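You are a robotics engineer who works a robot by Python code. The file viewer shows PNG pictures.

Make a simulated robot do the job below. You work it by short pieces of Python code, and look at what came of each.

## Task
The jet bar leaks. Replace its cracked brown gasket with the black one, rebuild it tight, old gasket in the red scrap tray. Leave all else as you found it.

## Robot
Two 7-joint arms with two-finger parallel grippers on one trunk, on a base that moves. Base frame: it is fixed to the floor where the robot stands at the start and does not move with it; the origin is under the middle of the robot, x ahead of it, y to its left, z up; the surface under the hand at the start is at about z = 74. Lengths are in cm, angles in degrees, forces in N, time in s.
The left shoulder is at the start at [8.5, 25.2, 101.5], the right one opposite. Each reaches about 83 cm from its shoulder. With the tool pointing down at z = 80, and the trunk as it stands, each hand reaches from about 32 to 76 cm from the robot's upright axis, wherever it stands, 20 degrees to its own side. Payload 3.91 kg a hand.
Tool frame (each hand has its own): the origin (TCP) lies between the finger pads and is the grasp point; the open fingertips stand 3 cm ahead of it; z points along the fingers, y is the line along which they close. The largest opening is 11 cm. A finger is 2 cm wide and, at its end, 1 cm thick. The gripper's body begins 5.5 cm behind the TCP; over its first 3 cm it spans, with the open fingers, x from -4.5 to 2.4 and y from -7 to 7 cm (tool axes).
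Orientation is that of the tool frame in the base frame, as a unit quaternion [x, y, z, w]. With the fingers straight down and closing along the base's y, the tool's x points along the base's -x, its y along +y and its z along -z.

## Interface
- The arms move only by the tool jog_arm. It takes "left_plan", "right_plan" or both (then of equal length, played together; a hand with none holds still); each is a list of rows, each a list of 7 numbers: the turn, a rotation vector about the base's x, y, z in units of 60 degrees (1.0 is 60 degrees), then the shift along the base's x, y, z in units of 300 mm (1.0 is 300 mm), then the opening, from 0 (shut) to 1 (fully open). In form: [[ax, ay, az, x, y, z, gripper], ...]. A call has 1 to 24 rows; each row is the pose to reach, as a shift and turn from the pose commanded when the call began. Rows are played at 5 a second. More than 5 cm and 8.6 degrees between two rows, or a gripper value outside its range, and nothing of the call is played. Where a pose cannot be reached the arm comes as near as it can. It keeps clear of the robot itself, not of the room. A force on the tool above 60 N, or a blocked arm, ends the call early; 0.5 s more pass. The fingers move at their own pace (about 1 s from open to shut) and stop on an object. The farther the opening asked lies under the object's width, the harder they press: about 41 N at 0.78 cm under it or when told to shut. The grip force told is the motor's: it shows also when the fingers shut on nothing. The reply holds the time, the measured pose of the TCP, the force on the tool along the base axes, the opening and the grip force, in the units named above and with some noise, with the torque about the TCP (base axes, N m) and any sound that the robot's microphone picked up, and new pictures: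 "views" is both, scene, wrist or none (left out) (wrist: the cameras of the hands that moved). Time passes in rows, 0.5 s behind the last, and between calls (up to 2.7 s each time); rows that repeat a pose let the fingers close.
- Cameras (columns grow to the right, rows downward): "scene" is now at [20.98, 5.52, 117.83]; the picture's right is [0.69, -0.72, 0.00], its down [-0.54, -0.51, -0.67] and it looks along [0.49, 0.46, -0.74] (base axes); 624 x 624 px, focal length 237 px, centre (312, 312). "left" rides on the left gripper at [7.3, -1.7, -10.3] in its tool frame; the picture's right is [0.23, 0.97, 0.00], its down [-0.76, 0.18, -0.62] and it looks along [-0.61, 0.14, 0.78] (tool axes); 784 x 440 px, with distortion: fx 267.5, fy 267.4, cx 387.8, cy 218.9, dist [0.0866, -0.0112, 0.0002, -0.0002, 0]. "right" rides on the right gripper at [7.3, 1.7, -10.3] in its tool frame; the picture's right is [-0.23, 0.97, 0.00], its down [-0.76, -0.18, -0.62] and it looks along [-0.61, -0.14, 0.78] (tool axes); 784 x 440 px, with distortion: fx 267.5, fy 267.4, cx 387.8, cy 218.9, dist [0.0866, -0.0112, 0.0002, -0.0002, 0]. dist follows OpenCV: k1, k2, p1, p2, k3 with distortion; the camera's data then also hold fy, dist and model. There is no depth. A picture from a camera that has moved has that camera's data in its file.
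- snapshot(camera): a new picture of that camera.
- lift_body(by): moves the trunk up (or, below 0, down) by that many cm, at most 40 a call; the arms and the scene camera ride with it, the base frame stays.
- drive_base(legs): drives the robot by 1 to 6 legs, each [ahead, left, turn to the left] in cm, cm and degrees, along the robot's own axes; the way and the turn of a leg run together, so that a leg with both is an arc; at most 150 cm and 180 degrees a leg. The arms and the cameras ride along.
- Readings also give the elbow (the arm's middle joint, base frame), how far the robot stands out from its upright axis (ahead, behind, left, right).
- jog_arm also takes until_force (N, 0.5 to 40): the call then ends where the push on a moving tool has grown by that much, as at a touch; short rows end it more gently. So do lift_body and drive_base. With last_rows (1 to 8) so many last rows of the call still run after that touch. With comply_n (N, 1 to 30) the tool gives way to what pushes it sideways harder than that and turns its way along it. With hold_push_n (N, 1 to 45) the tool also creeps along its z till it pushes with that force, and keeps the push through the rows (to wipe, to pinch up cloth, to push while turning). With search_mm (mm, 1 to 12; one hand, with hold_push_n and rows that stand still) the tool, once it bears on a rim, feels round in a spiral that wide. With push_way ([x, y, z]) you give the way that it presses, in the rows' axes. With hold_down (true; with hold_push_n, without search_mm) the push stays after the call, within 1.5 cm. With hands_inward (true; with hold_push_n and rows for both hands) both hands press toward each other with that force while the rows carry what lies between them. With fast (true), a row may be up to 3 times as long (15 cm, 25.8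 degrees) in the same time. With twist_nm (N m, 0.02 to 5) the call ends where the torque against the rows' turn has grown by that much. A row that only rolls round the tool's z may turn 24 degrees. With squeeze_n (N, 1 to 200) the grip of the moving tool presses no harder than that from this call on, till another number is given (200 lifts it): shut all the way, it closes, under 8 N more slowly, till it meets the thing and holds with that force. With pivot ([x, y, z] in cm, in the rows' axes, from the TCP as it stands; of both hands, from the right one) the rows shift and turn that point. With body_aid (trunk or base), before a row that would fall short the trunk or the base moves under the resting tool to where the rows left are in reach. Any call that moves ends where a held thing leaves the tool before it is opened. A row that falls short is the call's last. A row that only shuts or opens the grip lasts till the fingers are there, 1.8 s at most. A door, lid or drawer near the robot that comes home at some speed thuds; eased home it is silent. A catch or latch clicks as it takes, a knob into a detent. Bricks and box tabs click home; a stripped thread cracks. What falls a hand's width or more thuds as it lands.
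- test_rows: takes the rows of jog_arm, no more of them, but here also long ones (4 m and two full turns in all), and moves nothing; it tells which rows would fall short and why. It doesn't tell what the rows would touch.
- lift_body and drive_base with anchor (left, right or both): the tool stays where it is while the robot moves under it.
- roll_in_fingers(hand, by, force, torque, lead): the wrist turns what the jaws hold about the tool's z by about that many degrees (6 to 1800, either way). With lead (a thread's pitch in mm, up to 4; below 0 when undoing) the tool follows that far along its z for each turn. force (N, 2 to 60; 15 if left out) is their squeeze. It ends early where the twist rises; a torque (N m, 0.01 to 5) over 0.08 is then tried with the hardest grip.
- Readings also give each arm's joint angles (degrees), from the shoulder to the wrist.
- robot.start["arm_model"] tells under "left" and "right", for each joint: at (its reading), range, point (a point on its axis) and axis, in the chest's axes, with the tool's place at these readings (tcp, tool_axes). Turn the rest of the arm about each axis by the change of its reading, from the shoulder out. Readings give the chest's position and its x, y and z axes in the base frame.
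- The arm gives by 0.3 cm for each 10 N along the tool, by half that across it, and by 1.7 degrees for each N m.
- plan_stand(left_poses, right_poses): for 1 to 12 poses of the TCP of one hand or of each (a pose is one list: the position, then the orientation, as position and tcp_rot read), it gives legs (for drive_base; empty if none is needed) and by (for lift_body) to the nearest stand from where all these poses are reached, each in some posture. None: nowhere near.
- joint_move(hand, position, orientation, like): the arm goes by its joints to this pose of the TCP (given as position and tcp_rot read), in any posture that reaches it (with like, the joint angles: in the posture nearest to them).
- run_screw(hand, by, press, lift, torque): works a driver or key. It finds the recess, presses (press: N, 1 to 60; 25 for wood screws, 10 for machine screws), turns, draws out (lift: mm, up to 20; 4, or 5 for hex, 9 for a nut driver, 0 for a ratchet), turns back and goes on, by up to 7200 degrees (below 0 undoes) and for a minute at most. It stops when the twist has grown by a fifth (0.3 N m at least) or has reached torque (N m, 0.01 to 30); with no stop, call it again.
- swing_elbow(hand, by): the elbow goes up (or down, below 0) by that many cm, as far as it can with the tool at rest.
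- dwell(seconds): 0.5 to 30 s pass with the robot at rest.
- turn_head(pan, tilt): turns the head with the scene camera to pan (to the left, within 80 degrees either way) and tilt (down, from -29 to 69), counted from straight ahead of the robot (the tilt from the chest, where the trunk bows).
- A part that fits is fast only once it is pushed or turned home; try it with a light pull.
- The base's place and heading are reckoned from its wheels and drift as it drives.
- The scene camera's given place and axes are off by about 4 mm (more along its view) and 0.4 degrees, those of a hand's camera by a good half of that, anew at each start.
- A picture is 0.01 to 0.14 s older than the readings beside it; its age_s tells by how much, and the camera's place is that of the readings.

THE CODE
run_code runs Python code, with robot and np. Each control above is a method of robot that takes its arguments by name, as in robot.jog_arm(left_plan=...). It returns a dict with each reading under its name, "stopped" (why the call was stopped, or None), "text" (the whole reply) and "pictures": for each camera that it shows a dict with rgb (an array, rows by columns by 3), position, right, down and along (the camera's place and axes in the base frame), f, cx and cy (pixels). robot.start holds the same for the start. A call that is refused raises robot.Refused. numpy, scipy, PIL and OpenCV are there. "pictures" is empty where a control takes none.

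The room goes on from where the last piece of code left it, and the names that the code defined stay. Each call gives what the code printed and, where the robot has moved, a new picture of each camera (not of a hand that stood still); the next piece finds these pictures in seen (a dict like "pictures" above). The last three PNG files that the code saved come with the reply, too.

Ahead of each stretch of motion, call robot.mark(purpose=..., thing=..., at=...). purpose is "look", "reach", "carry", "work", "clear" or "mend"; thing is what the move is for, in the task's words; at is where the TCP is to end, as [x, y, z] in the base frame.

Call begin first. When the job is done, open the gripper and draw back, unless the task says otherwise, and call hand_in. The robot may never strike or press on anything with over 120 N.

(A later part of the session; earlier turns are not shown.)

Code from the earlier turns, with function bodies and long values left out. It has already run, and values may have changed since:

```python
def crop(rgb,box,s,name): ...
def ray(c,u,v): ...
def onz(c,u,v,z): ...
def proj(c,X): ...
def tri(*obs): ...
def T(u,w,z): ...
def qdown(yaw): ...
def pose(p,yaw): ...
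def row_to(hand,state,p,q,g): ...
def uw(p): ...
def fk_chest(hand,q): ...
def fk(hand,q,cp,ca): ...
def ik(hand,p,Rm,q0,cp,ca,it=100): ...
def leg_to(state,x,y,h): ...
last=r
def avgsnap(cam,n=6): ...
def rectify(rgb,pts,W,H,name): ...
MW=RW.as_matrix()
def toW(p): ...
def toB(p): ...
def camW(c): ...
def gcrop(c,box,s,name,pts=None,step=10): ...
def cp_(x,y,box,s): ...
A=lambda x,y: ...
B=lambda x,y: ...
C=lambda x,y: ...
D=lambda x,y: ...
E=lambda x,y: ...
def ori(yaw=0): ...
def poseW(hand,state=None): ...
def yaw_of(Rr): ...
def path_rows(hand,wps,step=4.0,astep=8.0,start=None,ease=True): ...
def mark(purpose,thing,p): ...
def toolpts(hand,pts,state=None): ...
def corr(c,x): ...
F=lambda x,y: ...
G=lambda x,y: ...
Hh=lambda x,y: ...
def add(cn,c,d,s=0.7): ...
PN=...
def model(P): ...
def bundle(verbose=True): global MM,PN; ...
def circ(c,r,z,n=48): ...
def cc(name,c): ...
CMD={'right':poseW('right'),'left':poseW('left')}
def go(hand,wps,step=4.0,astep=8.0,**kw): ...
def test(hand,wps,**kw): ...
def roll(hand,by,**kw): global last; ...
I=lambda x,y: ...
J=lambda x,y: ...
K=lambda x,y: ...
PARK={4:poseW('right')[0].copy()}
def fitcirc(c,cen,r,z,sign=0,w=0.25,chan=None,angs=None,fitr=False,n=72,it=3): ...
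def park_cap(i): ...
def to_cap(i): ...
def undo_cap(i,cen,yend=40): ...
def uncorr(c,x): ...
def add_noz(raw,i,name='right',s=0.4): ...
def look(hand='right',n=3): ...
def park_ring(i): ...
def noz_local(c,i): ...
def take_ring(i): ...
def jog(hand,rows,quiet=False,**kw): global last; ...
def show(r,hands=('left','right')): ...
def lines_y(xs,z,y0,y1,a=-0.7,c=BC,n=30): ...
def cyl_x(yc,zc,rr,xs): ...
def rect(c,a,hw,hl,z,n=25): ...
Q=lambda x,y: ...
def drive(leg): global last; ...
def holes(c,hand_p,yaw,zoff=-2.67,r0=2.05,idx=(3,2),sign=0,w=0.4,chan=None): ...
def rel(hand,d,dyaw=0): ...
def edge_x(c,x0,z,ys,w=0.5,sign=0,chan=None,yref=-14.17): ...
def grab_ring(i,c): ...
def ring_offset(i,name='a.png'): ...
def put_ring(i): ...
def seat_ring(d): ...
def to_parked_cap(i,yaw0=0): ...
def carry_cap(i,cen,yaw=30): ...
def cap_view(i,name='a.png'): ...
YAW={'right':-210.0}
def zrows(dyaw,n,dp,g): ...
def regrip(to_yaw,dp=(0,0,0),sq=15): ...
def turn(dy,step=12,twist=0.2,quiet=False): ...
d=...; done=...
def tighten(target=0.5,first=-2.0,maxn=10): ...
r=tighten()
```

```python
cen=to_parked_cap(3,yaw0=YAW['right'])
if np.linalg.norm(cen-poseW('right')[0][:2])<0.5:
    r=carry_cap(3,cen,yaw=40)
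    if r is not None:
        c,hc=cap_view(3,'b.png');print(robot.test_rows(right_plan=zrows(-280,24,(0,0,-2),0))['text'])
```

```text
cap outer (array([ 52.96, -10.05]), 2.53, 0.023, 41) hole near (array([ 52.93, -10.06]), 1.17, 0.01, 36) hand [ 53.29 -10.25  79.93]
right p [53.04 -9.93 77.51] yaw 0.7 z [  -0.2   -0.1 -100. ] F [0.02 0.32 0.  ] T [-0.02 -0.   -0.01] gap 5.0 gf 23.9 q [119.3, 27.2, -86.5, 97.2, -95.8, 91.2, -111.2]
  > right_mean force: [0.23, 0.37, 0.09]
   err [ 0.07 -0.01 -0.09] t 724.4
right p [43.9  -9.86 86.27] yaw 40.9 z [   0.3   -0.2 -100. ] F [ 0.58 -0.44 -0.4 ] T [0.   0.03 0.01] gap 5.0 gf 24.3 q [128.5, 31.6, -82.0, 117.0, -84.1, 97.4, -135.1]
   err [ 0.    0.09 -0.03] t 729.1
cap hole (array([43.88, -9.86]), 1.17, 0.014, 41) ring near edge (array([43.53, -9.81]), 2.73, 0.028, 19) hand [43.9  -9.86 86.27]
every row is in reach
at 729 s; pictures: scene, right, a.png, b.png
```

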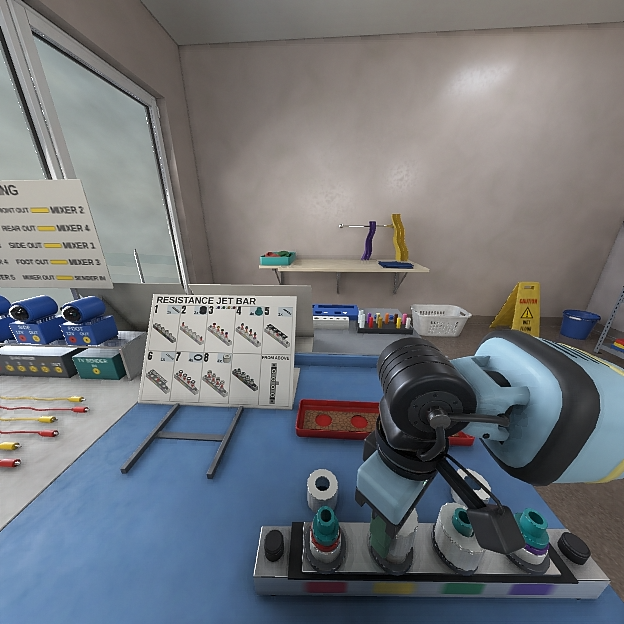

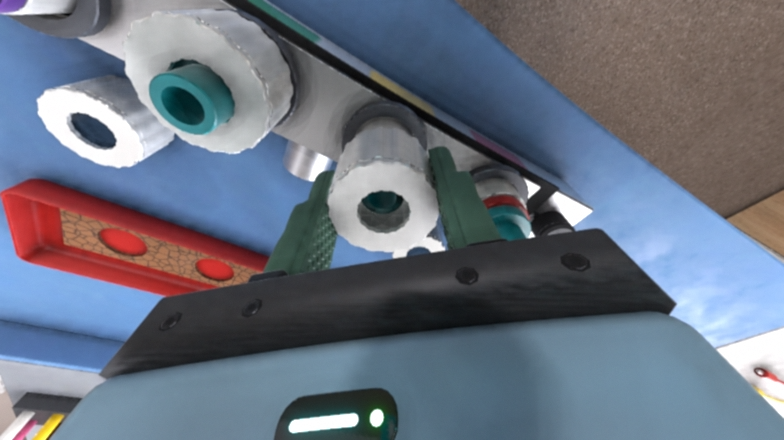

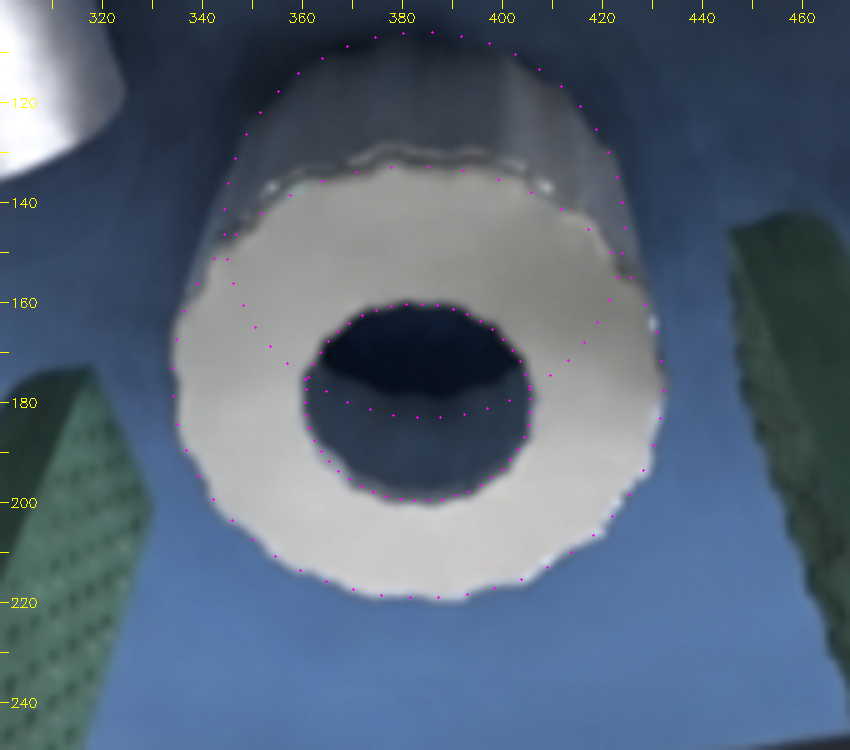

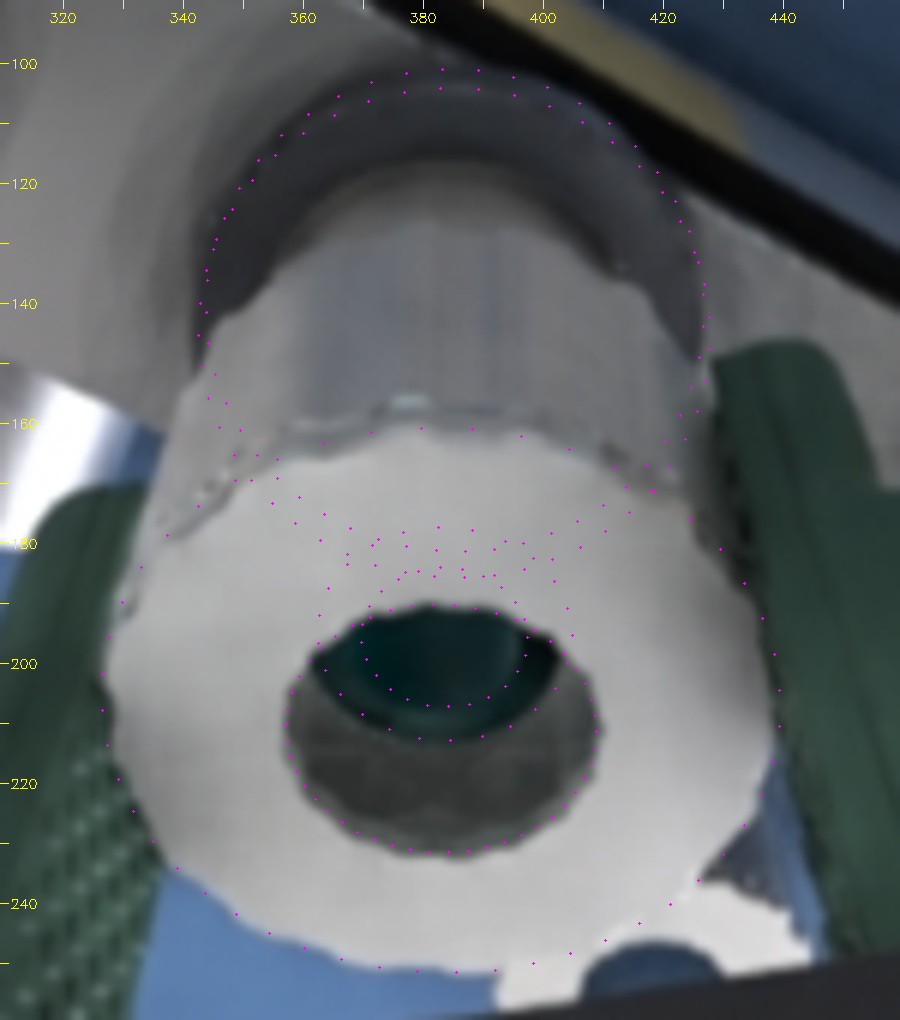

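```python
def start_cap(i,yaw=40,stroke=280,shift=(0,0)):
    p,Rr=CMD['right'];p=p+[shift[0],shift[1],0]
    r=go('right',[((p[0],p[1],84.0),None,0,0.15)],until_force=3)
    z=poseW('right')[0][2]
    if not r['stopped'] or not 84.35<z<84.8: print('CHECK');return None
    YAW['right']=yaw;mark("work","cap nut of the jet bar",(p[0],p[1],83.6))
    rows=zrows(-stroke,24,(0,0,-stroke/1200),0)
    for w in rows: w[5]-=0.12/30
    r=jog('right',rows,twist_nm=0.25)
    if r['stopped']: return None
    YAW['right']-=stroke;print('sunk',z-poseW('right')[0][2]);return r
r=start_cap(3,shift=(0.02,-0.03))
c,hc=cap_view(3);print(noz_local(c,3))
```

```text
STOPPED stopped in row 10 (right hand): the force on the tool changed by as much as was asked; the commanded pose now lies on the row's line, as far along as the tool got
right p [ 43.88 -10.1   84.99] yaw 40.9 z [   0.3   -0.2 -100. ] F [-0.56 -0.32 -0.9 ] T [-0.01  0.   -0.02] gap 5.0 gf 24.9 q [126.7, 32.0, -83.4, 117.4, -86.3, 96.0, -135.4]
   err [-0.03 -0.14  0.  ] t 731.6
CHECK
cap hole (array([44.01, -9.93]), 1.17, 0.021, 41) ring near edge (array([43.58, -9.79]), 2.73, 0.046, 18) hand [ 43.88 -10.1   84.99]
(array([44.1 , -9.85]), 0.68, 0.007, 72)
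at 732 s; pictures: scene, right, a.png
```

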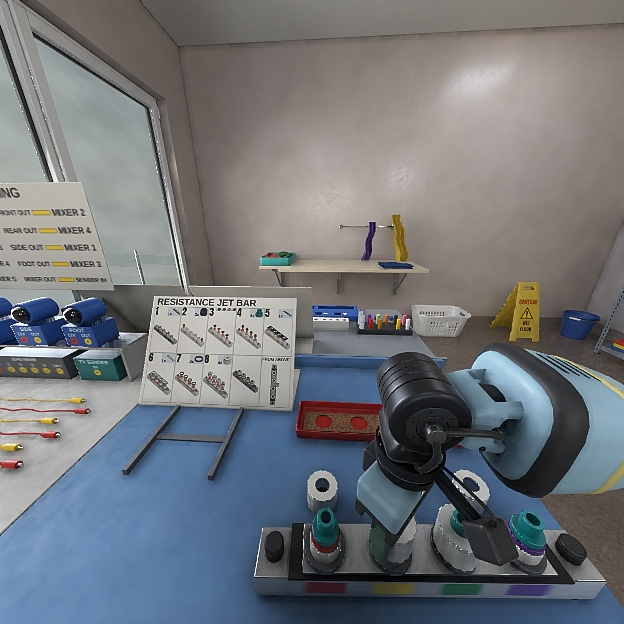

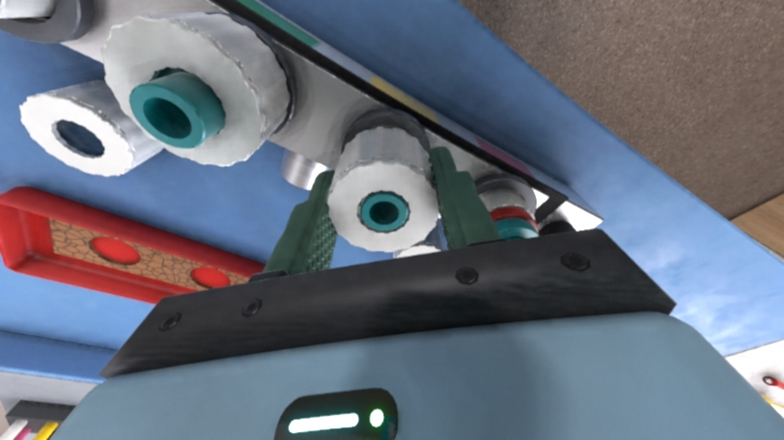

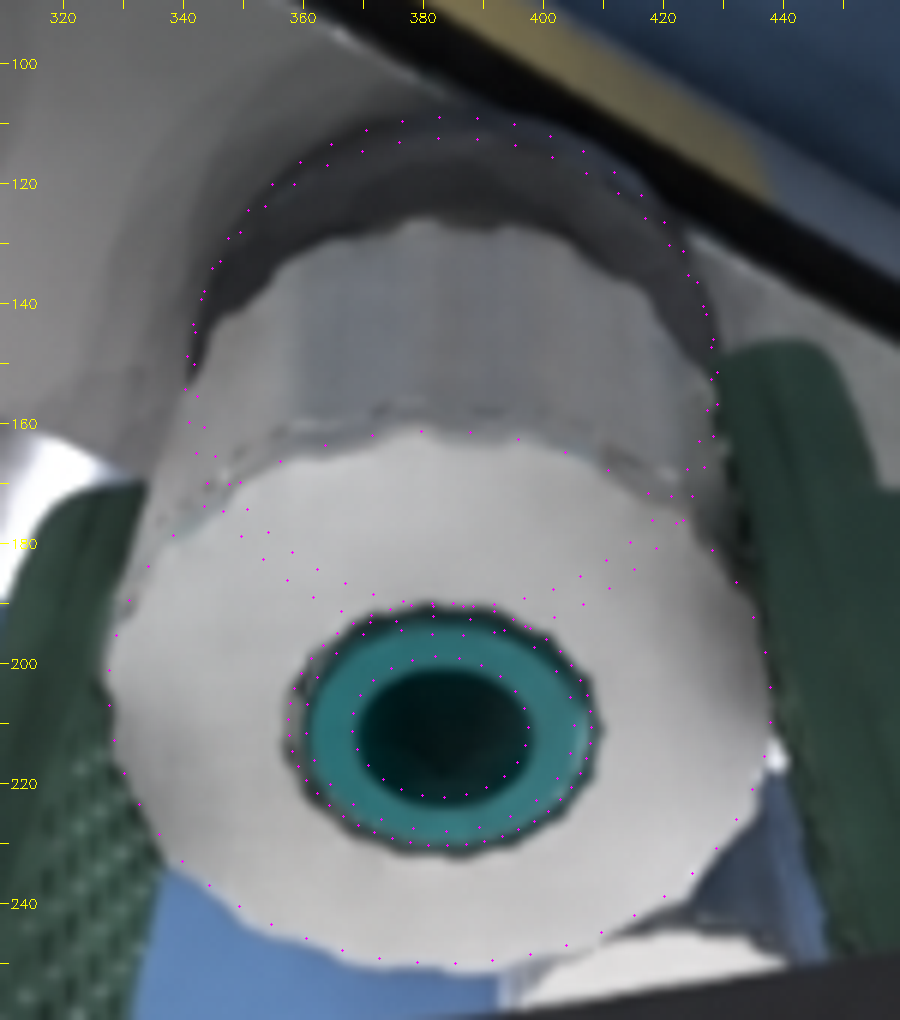

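```python
p,Rr=CMD['right']
r=go('right',[(p+[0.04,0.09,0.08],None,0),(p+[0.04,0.09,0.08],None,0)],quiet=True)
r=start_cap(3)
c,hc=cap_view(3);print(noz_local(c,3))
```

```text
STOPPED stopped in row 6 (right hand): the force on the tool changed by as much as was asked; the commanded pose now lies on the row's line, as far along as the tool got
right p [ 43.72 -10.08  84.73] yaw 40.9 z [  -0.1   -0.4 -100. ] F [-3.29 -3.97 -1.6 ] T [ 0.18 -0.07  0.  ] gap 5.0 gf 24.6 q [126.2, 31.8, -83.7, 117.3, -86.6, 95.9, -135.4]
   err [-0.23 -0.2   0.  ] t 733.8
right p [ 43.93 -10.12  84.39] yaw 120.6 z [   0.2   -0.2 -100. ] F [-0.75 -2.71 -0.7 ] T [ 0.03 -0.03  0.06] gap 5.0 gf 24.7 q [131.5, 32.2, -89.7, 117.5, -84.4, 90.8, 144.5]
   err [-0.02 -0.24  0.01] t 739.2
sunk 0.3400000000000034
cap hole (array([ 44.  , -10.03]), 1.17, 0.016, 41) ring near edge (array([43.9 , -9.97]), 2.73, 0.021, 20) hand [ 43.93 -10.12  84.39]
(array([43.99, -9.83]), 0.68, 0.007, 72)
at 739 s; pictures: scene, right, a.png
```

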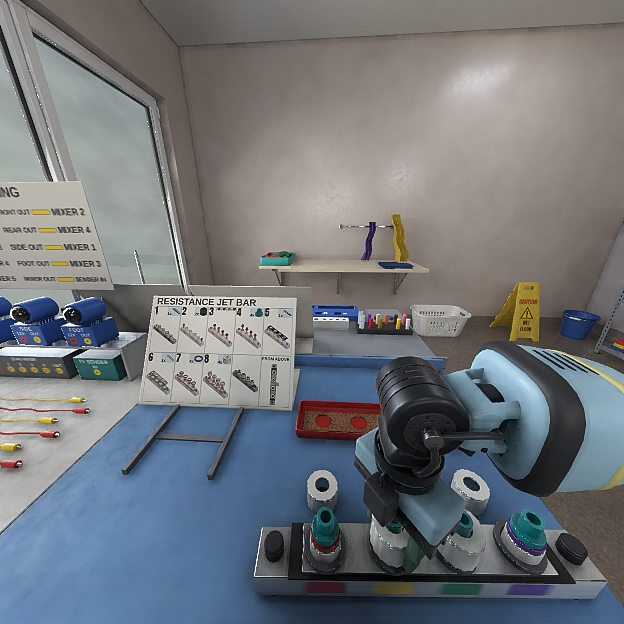

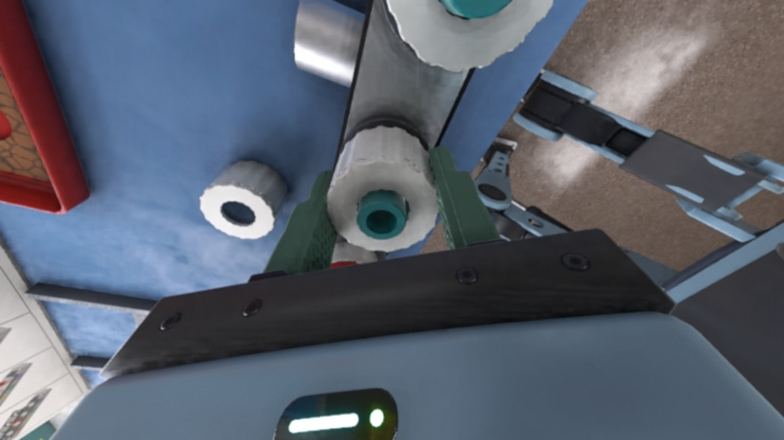

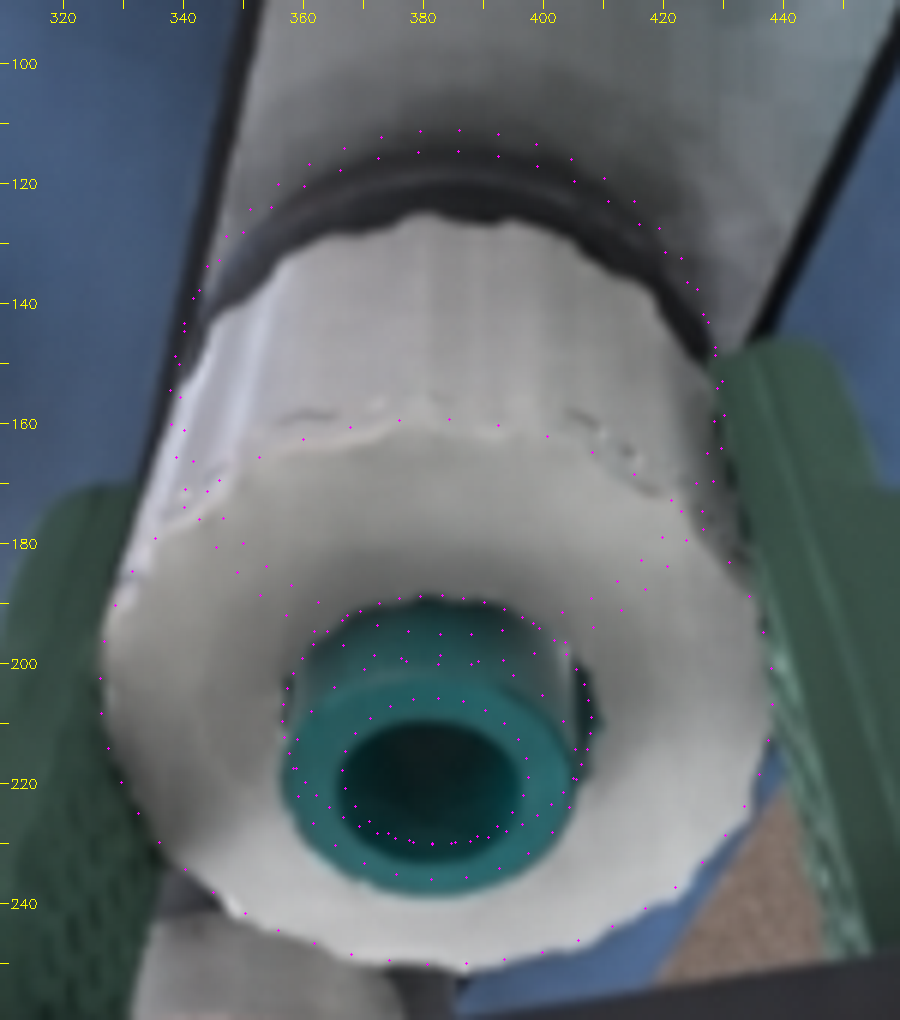

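```python
def finish_cap(i,shift,yaw=40,stroke=280):
    done=stroke;regrip(yaw,(shift[0],shift[1],0.08))
    for k in range(5):
        r,d=turn(-stroke);done-=d;print('done',done)
        if r['stopped']: break
        if np.linalg.norm(r['right_contact_force'])>11: print('CHECK');return False
        regrip(yaw)
    z=poseW('right')[0][2]
    if not r['stopped'] or done<950: print('CHECK');return False
    tighten();return True
ok=finish_cap(3,(-0.09,-0.15))
c,hc=cap_view(3);print(noz_local(c,3))
```

```text
right p [43.86 -9.99 84.21] yaw 120.9 z [   0.4    0.  -100. ] F [ 0.32  3.53 -0.2 ] T [-0.05  0.02  0.03] gap 5.12 gf 12.4 q [131.4, 32.3, -90.1, 117.6, -84.6, 90.3, 144.2]
   err [ 0.    0.04 -0.01] t 749.3
done 560
right p [ 43.85 -10.04  83.92] yaw 120.8 z [  -0.2   -0.2 -100. ] F [ 0.27  3.66 -0.2 ] T [ 0.03 -0.    0.07] gap 5.17 gf 12.0 q [130.1, 32.3, -90.0, 117.5, -85.5, 90.5, 144.2]
   err [-0.01 -0.01 -0.07] t 759.4
done 840
STOPPED stopped in row 23 (right hand): the torque grew by the amount asked; the commanded pose is now the measured one
right p [44.02 -9.95 83.63] yaw 153.0 z [   0.3   -0.1 -100. ] F [1.87 0.66 0.4 ] T [-0.2   0.13 -0.09] gap 5.02 gf 12.9 q [129.1, 32.3, -88.9, 117.4, -86.2, 91.3, 111.9]
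   err [0. 0. 0.] t 769.3
done 1086.9523776304864
cmd -2.0 yaw 153.0 Tz 0.71 F [2.5, -0.9, 0.7] 39.4 4.97
cap hole (array([44.01, -9.99]), 1.17, 0.021, 40) ring near edge (array([ 43.53, -10.23]), 2.73, 0.085, 20) hand [44.02 -9.95 83.63]
(array([43.95, -9.89]), 0.68, 0.0, 72)
at 770 s; pictures: scene, right, a.png
```

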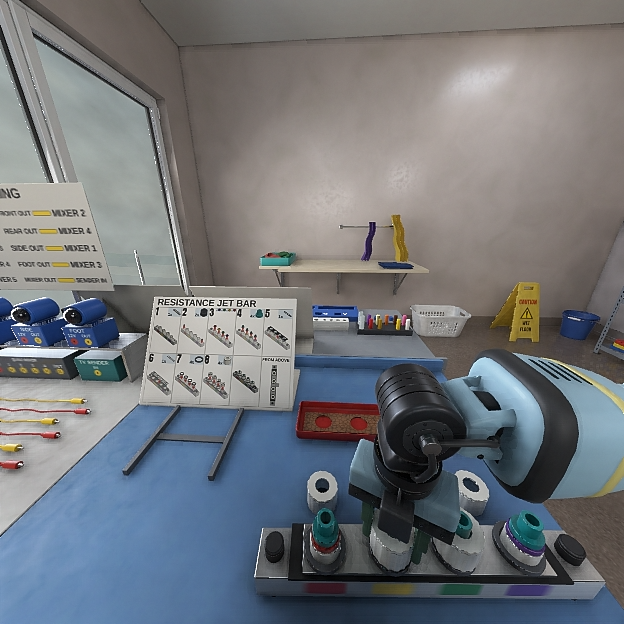

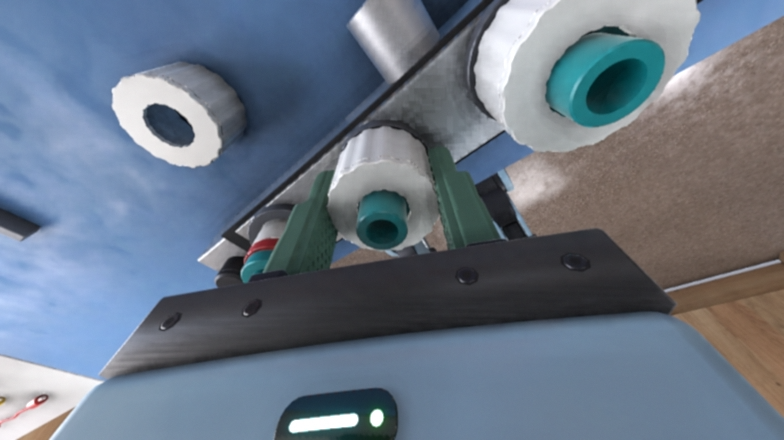

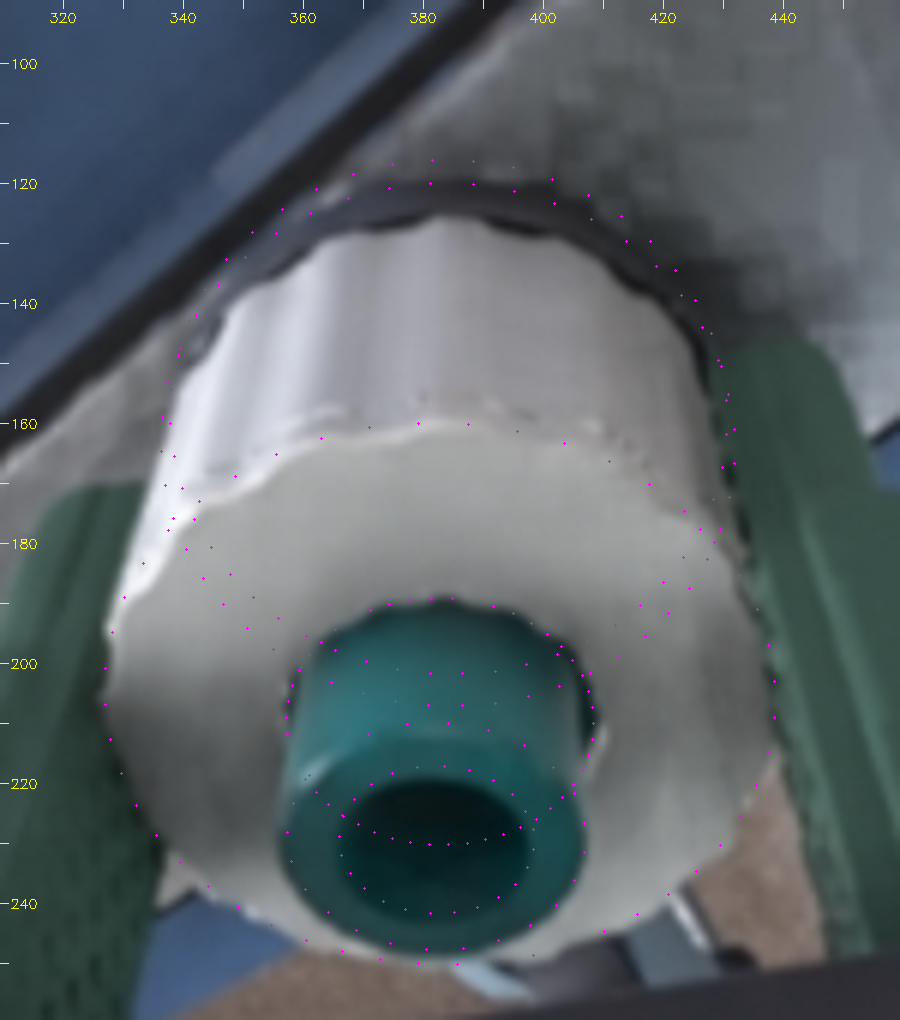

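```python
def to_parked_cap(i,yaw0=0):
    p=CMD['right'][0].copy();q=PARK[i][:2]+[-0.1,0];y0=p[1];y=q[1];g=6.6
    mark("reach","cap nut of the jet bar",(*q,77.6))
    f=lambda t:ori(yaw0*(1-t))
    wp=[(p,None,6.1),(p+[0,0,1.5],f(0.035),g),((p[0],p[1],87.5),f(0.18),g),((45.5,y0*.88+y*.12,90),f(.4),g),((50.5,y0*.35+y*.65,89.6),f(.7),g),((*q,86),f(.93),6.8),((*q,83),ori(0),6.8),((*q,80.0),ori(0),6.8,2)]
    if len(path_rows('right',wp,astep=8.4,start=CMD['right']))>24:
        go('right',wp[:5],astep=8.4,quiet=True);wp=wp[5:]
    r=go('right',wp,astep=8.4,quiet=True)
    raw,c=look(n=3)
    a=fitcirc(c,q,2.53,78.05,-1,w=0.4,angs=np.r_[-80:81:4])
    b=fitcirc(c,a[0],1.17,78.05,1,w=0.2,angs=np.r_[110:251:4])
    print('cap outer',a,'hole near',b,'hand',poseW('right')[0],last['right_joint angles'])
    return (a[0]+b[0])/2
cen=to_parked_cap(4,yaw0=YAW['right'])
if np.linalg.norm(cen-poseW('right')[0][:2])<0.5:
    r=carry_cap(4,cen,yaw=40)
    if r is not None:
        c,hc=cap_view(4,'b.png');print(robot.test_rows(right_plan=zrows(-280,24,(0,0,-2),0))['text'])
```

```text
cap outer (array([53.04, -1.32]), 2.53, 0.021, 41) hole near (array([53.03, -1.33]), 1.17, 0.01, 36) hand [52.91 -1.23 80.09] [121.1, 13.5, -85.3, 88.2, -94.9, 93.3, -106.4]
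right p [53.07 -1.33 77.77] yaw 0.6 z [   0.3    0.2 -100. ] F [-0.56 -0.32 -0.5 ] T [ 0.03 -0.01  0.03] gap 4.96 gf 24.5 q [119.1, 13.6, -86.6, 87.8, -96.8, 91.4, -106.8]
  > right_mean force: [-0.08, -0.07, 0.14]
   err [ 0.02 -0.04  0.17] t 779.1
right p [43.96 -1.4  86.51] yaw 40.4 z [  -0.2    0.1 -100. ] F [0.82 0.43 0.5 ] T [-0.01  0.01  0.  ] gap 4.96 gf 24.4 q [129.0, 17.0, -83.1, 107.5, -84.7, 96.3, -129.7]
   err [-0.04 -0.1   0.21] t 783.8
cap hole (array([43.61, -1.55]), 1.17, 0.008, 41) ring near edge (array([43.94, -1.41]), 2.73, 0.018, 20) hand [43.96 -1.4  86.51]
every row is in reach
at 784 s; pictures: scene, right, b.png
```

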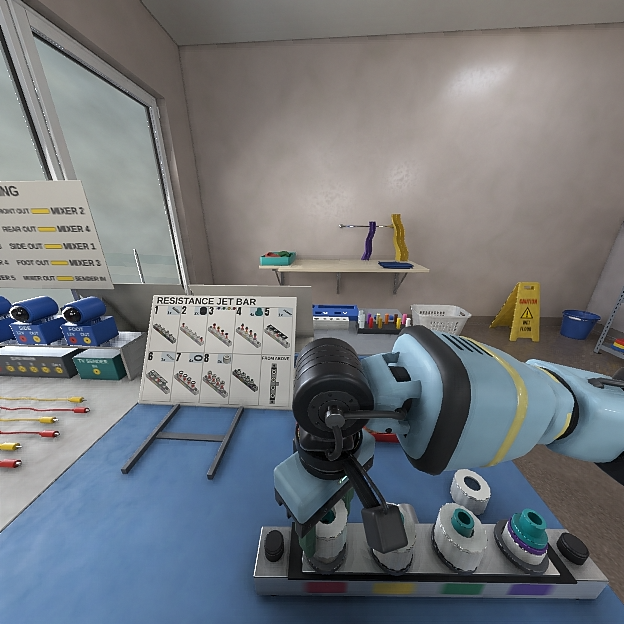

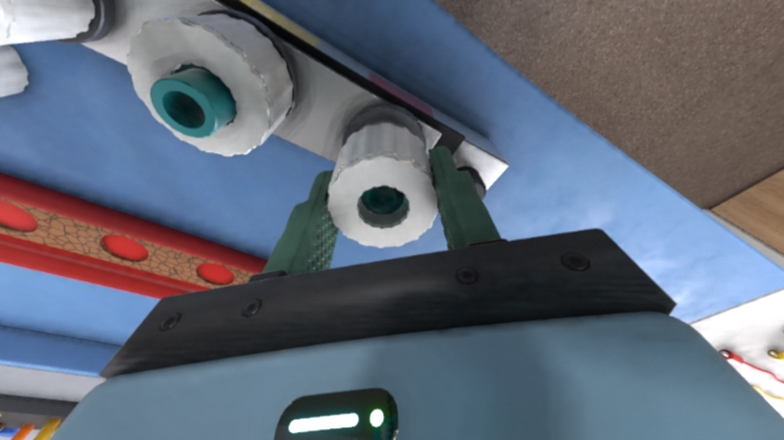

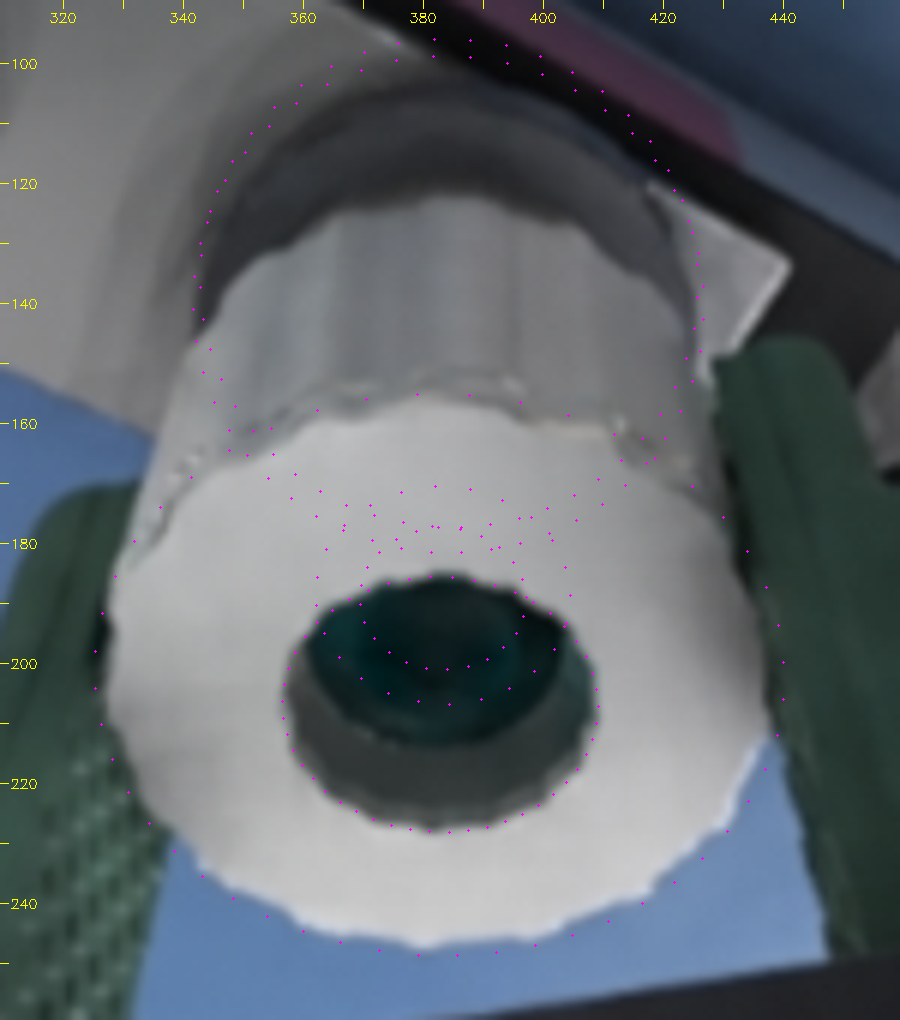

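```python
def cap_offset(i,c,dz,name='a.png'):
    pm,Rm=poseW('right');yw=yaw_of(Rm);z=pm[2]+dz
    b=fitcirc(c,pm[:2],1.17,z,1,w=0.35,angs=yw+np.r_[100:261:4]);b=fitcirc(c,b[0],1.17,z,1,w=0.15,angs=yw+np.r_[100:261:4])
    o=fitcirc(c,b[0],2.53,z,0,w=0.25,angs=yw+np.r_[-75:76:3])
    n=fitcirc(c,b[0],0.68,PN['zn'],1,w=0.3,chan=(-1,1,1),angs=yw+np.r_[-75:76:5])
    print('hole',b,'outer',o,'nozzle',n)
    c2=dict(c);c2['rgb']=(np.clip(c['rgb']/70.,0,1)*255).astype(np.uint8)
    gcrop(c2,(350,175,415,235),12,name,np.vstack([circ(b[0],1.17,z),circ(n[0],0.68,PN['zn'],24),circ(n[0],1.04,PN['zn'],24)]))
    return n[0]-b[0]
d=cap_offset(4,c,78.05-77.77);print(d)
```

```text
hole (array([43.7 , -1.51]), 1.17, 0.015, 41) outer (array([43.65, -1.56]), 2.53, 0.027, 50) nozzle (array([43.78, -1.56]), 0.68, 0.058, 29)
[ 0.08 -0.05]
at 784 s; pictures: a.png
```

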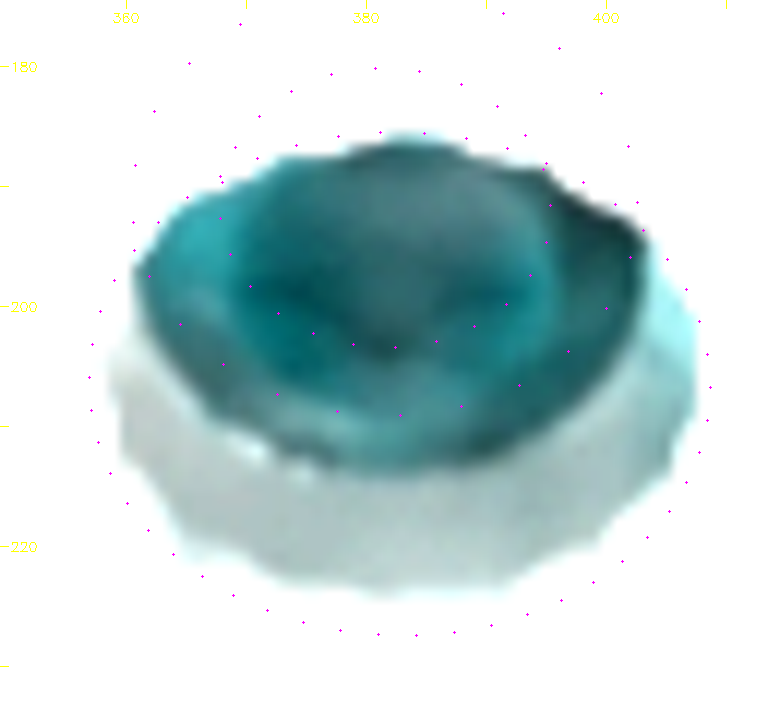

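```python
def start_cap(i,yaw=40,stroke=280,zexp=84.6):
    p,Rr=CMD['right']
    r=go('right',[((p[0],p[1],zexp-0.6),None,0,0.15)],until_force=3)
    z=poseW('right')[0][2]
    if not r['stopped'] or not zexp-.3<z<zexp+.25: print('CHECK');return None
    YAW['right']=yaw;mark("work","cap nut of the jet bar",(p[0],p[1],zexp-.9))
    rows=zrows(-stroke,24,(0,0,-stroke/1200),0)
    for w in rows: w[5]-=0.12/30
    r=jog('right',rows,twist_nm=0.25)
    if r['stopped']: return None
    YAW['right']-=stroke;print('sunk',z-poseW('right')[0][2]);return r
p,Rr=CMD['right']
r=go('right',[(p+[0.16,0.07,-0.1],None,0)],quiet=True)
r=start_cap(4,zexp=84.85)
c,hc=cap_view(4);print(noz_local(c,4))
```

```text
STOPPED stopped in row 12 (right hand): the force on the tool changed by as much as was asked; the commanded pose now lies on the row's line, as far along as the tool got
right p [43.93 -1.35 84.91] yaw 40.4 z [   0.    0. -100.] F [-3.54 -1.07  0.8 ] T [-0.02 -0.02  0.  ] gap 4.96 gf 24.5 q [127.6, 17.1, -84.3, 107.7, -86.6, 95.3, -129.7]
   err [-0.23 -0.12  0.  ] t 787.2
right p [44.   -1.42 84.6 ] yaw 120.2 z [  -0.4   -0.  -100. ] F [-3.85 -3.21  3.4 ] T [ 0.02 -0.07  0.06] gap 4.96 gf 24.2 q [134.6, 17.1, -91.4, 107.6, -81.8, 88.6, 149.8]
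   err [-0.16 -0.19  0.04] t 792.5
sunk 0.3100000000000023
cap hole (array([44.19, -1.6 ]), 1.17, 0.021, 40) ring near edge (array([44.1 , -1.35]), 2.73, 0.035, 18) hand [44.   -1.42 84.6 ]
(array([44.18, -1.29]), 0.68, 0.007, 72)
at 792 s; pictures: scene, right, a.png
```

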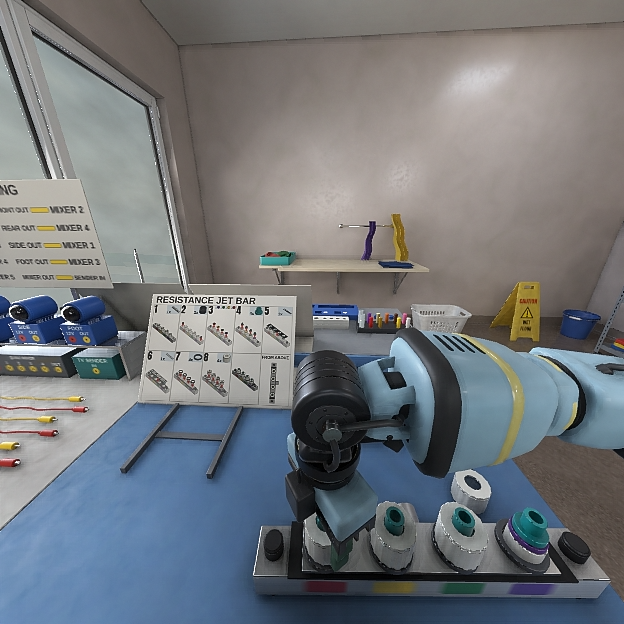

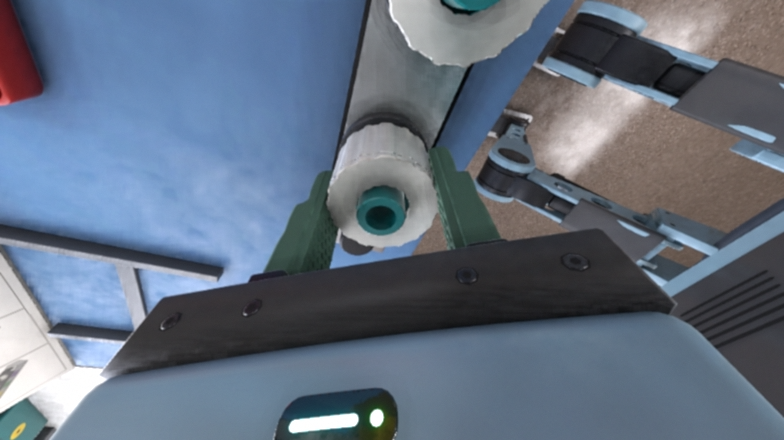

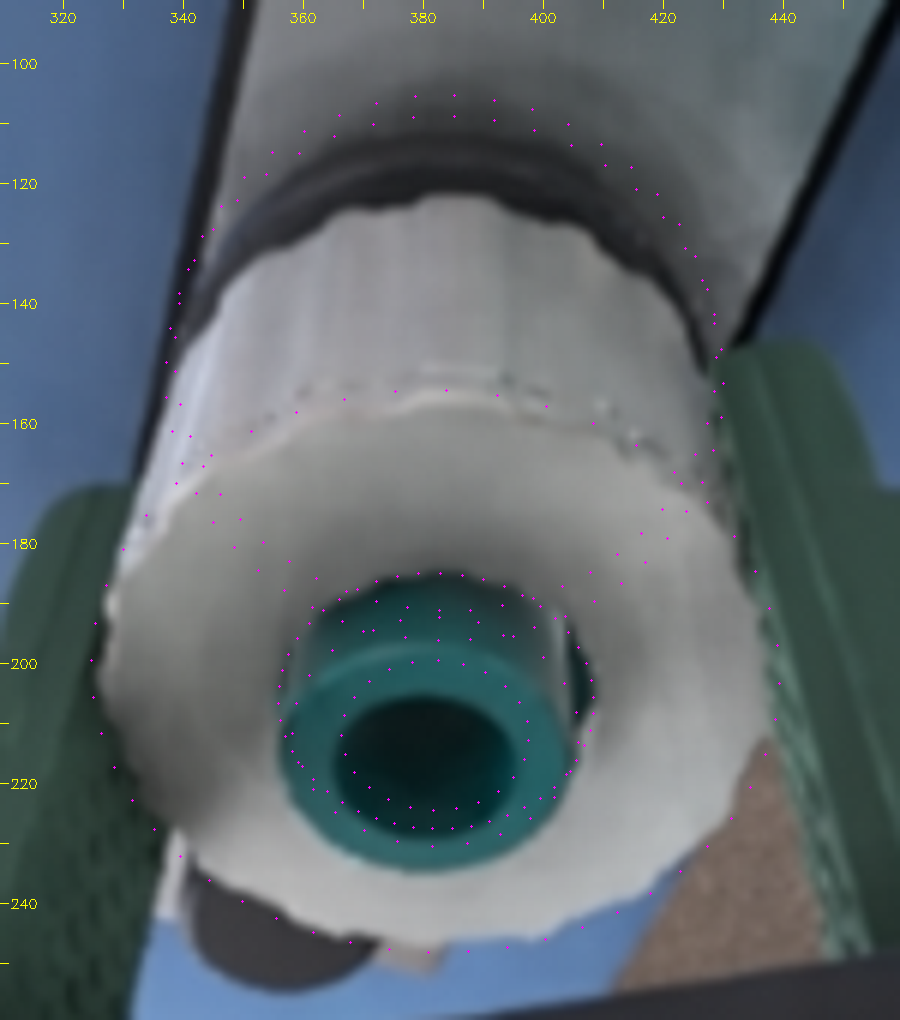

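```python
ok=finish_cap(4,(-0.15,-0.12))
c,hc=cap_view(4);print(noz_local(c,4))
```

```text
right p [43.93 -1.5  84.21] yaw 120.0 z [  -0.2    0.2 -100. ] F [ 2.64 -0.4   1.9 ] T [0.03 0.02 0.02] gap 5.17 gf 12.3 q [134.5, 17.4, -91.0, 108.1, -82.2, 88.9, 150.2]
   err [-0.08 -0.15 -0.19] t 803.0
done 560
right p [44.03 -1.56 84.15] yaw 120.1 z [   0.2    0.  -100. ] F [ 3.04 -2.38  0.6 ] T [ 0.03 -0.09  0.04] gap 5.14 gf 12.4 q [134.4, 17.3, -90.3, 108.1, -82.3, 89.6, 150.5]
   err [ 0.02 -0.21 -0.02] t 813.5
done 840
STOPPED stopped in row 23 (right hand): the torque grew by the amount asked; the commanded pose is now the measured one
right p [43.97 -1.33 83.89] yaw 150.4 z [   0.1   -0.2 -100. ] F [-0.77  1.06 -0.1 ] T [-0.12  0.09 -0.4 ] gap 5.02 gf 11.9 q [131.3, 17.3, -88.4, 108.2, -84.6, 91.4, 120.4]
   err [0. 0. 0.] t 823.9
done 1089.6268768680816
cmd -2.0 yaw 150.4 Tz 0.52 F [0.9, -1.7, 1.0] 40.4 4.98
cap hole (array([44.15, -1.41]), 1.17, 0.019, 40) ring near edge (array([43.64, -0.97]), 2.73, 0.025, 17) hand [43.97 -1.33 83.89]
(array([44.  , -1.18]), 0.68, 0.007, 72)
at 825 s; pictures: scene, right, a.png
```

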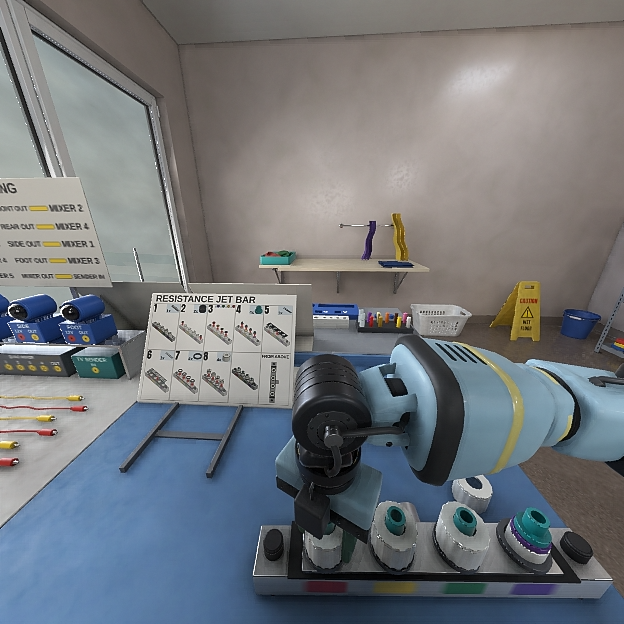

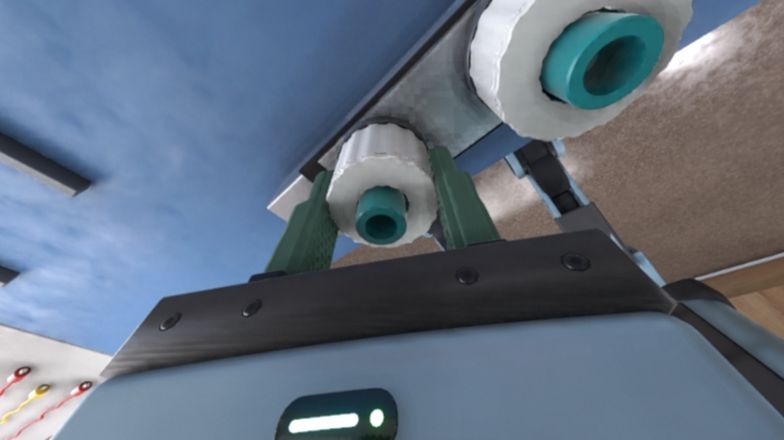

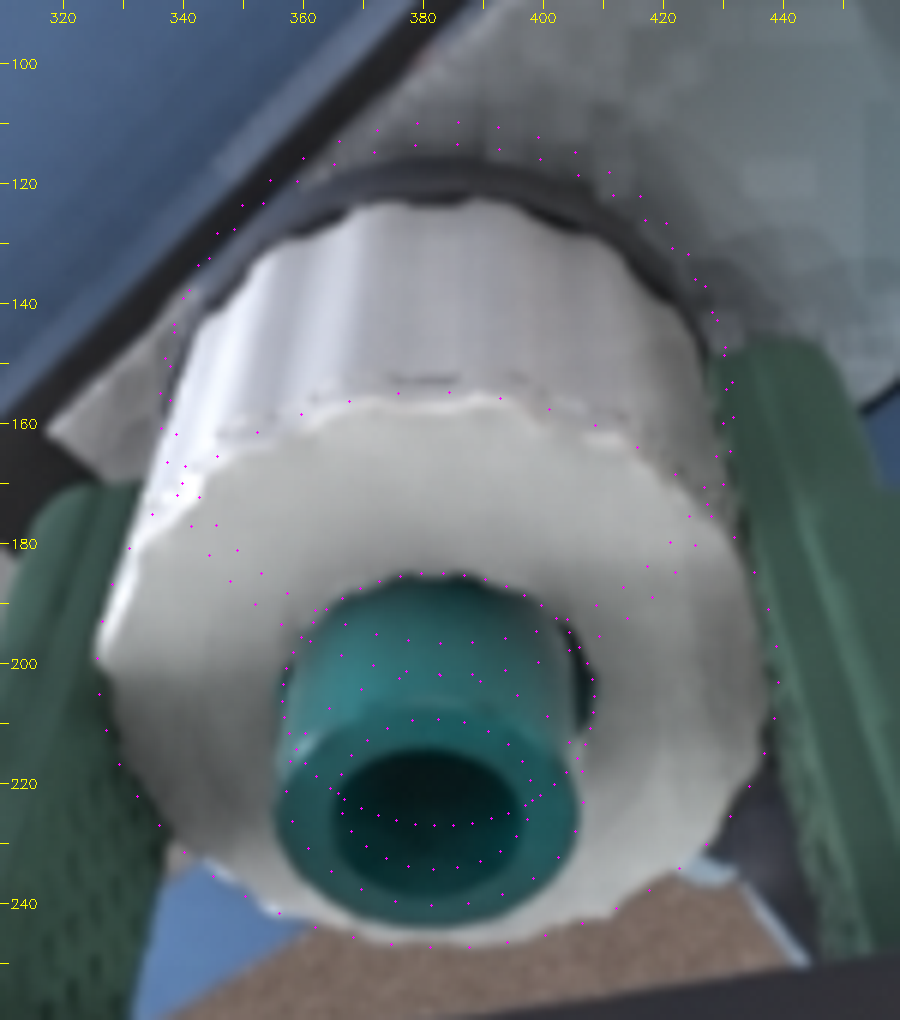

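```python
r=jog('right',zrows(-0.5,1,(0,0,0),0));YAW['right']-=0.5
print(toW(last['chest position']),toW(last['right_elbow']))
def to_parked_cap(i,yaw0=0):
    p=CMD['right'][0].copy();q=PARK[i][:2]+[-0.1,0];y0=p[1];y=q[1];g=6.6
    mark("reach","cap nut of the jet bar",(*q,77.6))
    f=lambda t:ori(yaw0*(1-t))
    wp=[(p,None,6.1),(p+[0,0,1.5],f(0.035),g),((p[0],p[1],88.8),f(0.19),g),((45.5,y0*.88+y*.12,90.7),f(.35),g),((50.5,y0*.3+y*.7,90.2),f(.72),g),((52.7,y0*.03+y*.97,87),f(.92),6.8),((*q,83.5),ori(0),6.8),((*q,80.0),ori(0),6.8,2)]
    if len(path_rows('right',wp,astep=8.4,start=CMD['right']))>24:
        go('right',wp[:5],astep=8.4,quiet=True);wp=wp[5:]
    r=go('right',wp,astep=8.4,quiet=True)
    raw,c=look(n=3)
    a=fitcirc(c,q,2.53,78.05,-1,w=0.4,angs=np.r_[-80:81:4])
    b=fitcirc(c,a[0],1.17,78.05,1,w=0.2,angs=np.r_[110:251:4])
    print('cap outer',a,'hole near',b,'hand',poseW('right')[0],last['right_joint angles'])
    return (a[0]+b[0])/2
cen=to_parked_cap(1,yaw0=YAW['right'])
if np.linalg.norm(cen-poseW('right')[0][:2])<0.5:
    r=carry_cap(1,cen,yaw=30)
    if r is not None:
        c,hc=cap_view(1,'b.png');print(robot.test_rows(right_plan=zrows(-280,24,(0,0,-2),0))['text'])
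```

```text
right p [43.97 -1.33 83.88] yaw 150.3 z [   0.1   -0.2 -100. ] F [ 4.52  2.19 -0.1 ] T [-0.35  0.23  0.77] gap 4.98 gf 39.7 q [131.3, 17.2, -88.4, 108.2, -84.6, 91.5, 120.7]
   err [ 0.    0.   -0.01] t 824.9
[  7.47   0.29 100.05] [ 41.23 -32.09 101.84]
cap outer (array([ 52.77, -26.93]), 2.53, 0.025, 41) hole near (array([ 52.79, -26.96]), 1.17, 0.01, 36) hand [ 53.   -27.09  79.96] [121.1, 51.5, -84.3, 103.6, -92.8, 92.9, -129.1]
right p [ 52.85 -26.97  77.55] yaw 0.7 z [  -0.3    0.1 -100. ] F [ 0.19 -0.07  0.7 ] T [ 0.04  0.03 -0.01] gap 5.07 gf 23.4 q [118.5, 51.7, -85.0, 103.9, -94.6, 90.3, -129.1]
  > right_mean force: [-0.26, -0.05, -0.18]
   err [ 0.06  0.02 -0.05] t 835.2
right p [ 43.7  -27.14  86.4 ] yaw 31.1 z [   0.3   -0.3 -100. ] F [-0.67 -0.06 -0.2 ] T [ 0.   -0.02 -0.01] gap 5.07 gf 23.6 q [126.3, 61.1, -79.0, 123.9, -83.8, 99.4, -148.0]
   err [-0.03 -0.07  0.1 ] t 839.5
cap hole (array([ 43.76, -27.09]), 1.17, 0.009, 41) ring near edge (array([ 43.81, -27.09]), 2.73, 0.015, 19) hand [ 43.7  -27.14  86.4 ]
every row is in reach
at 839 s; pictures: scene, right, b.png
```

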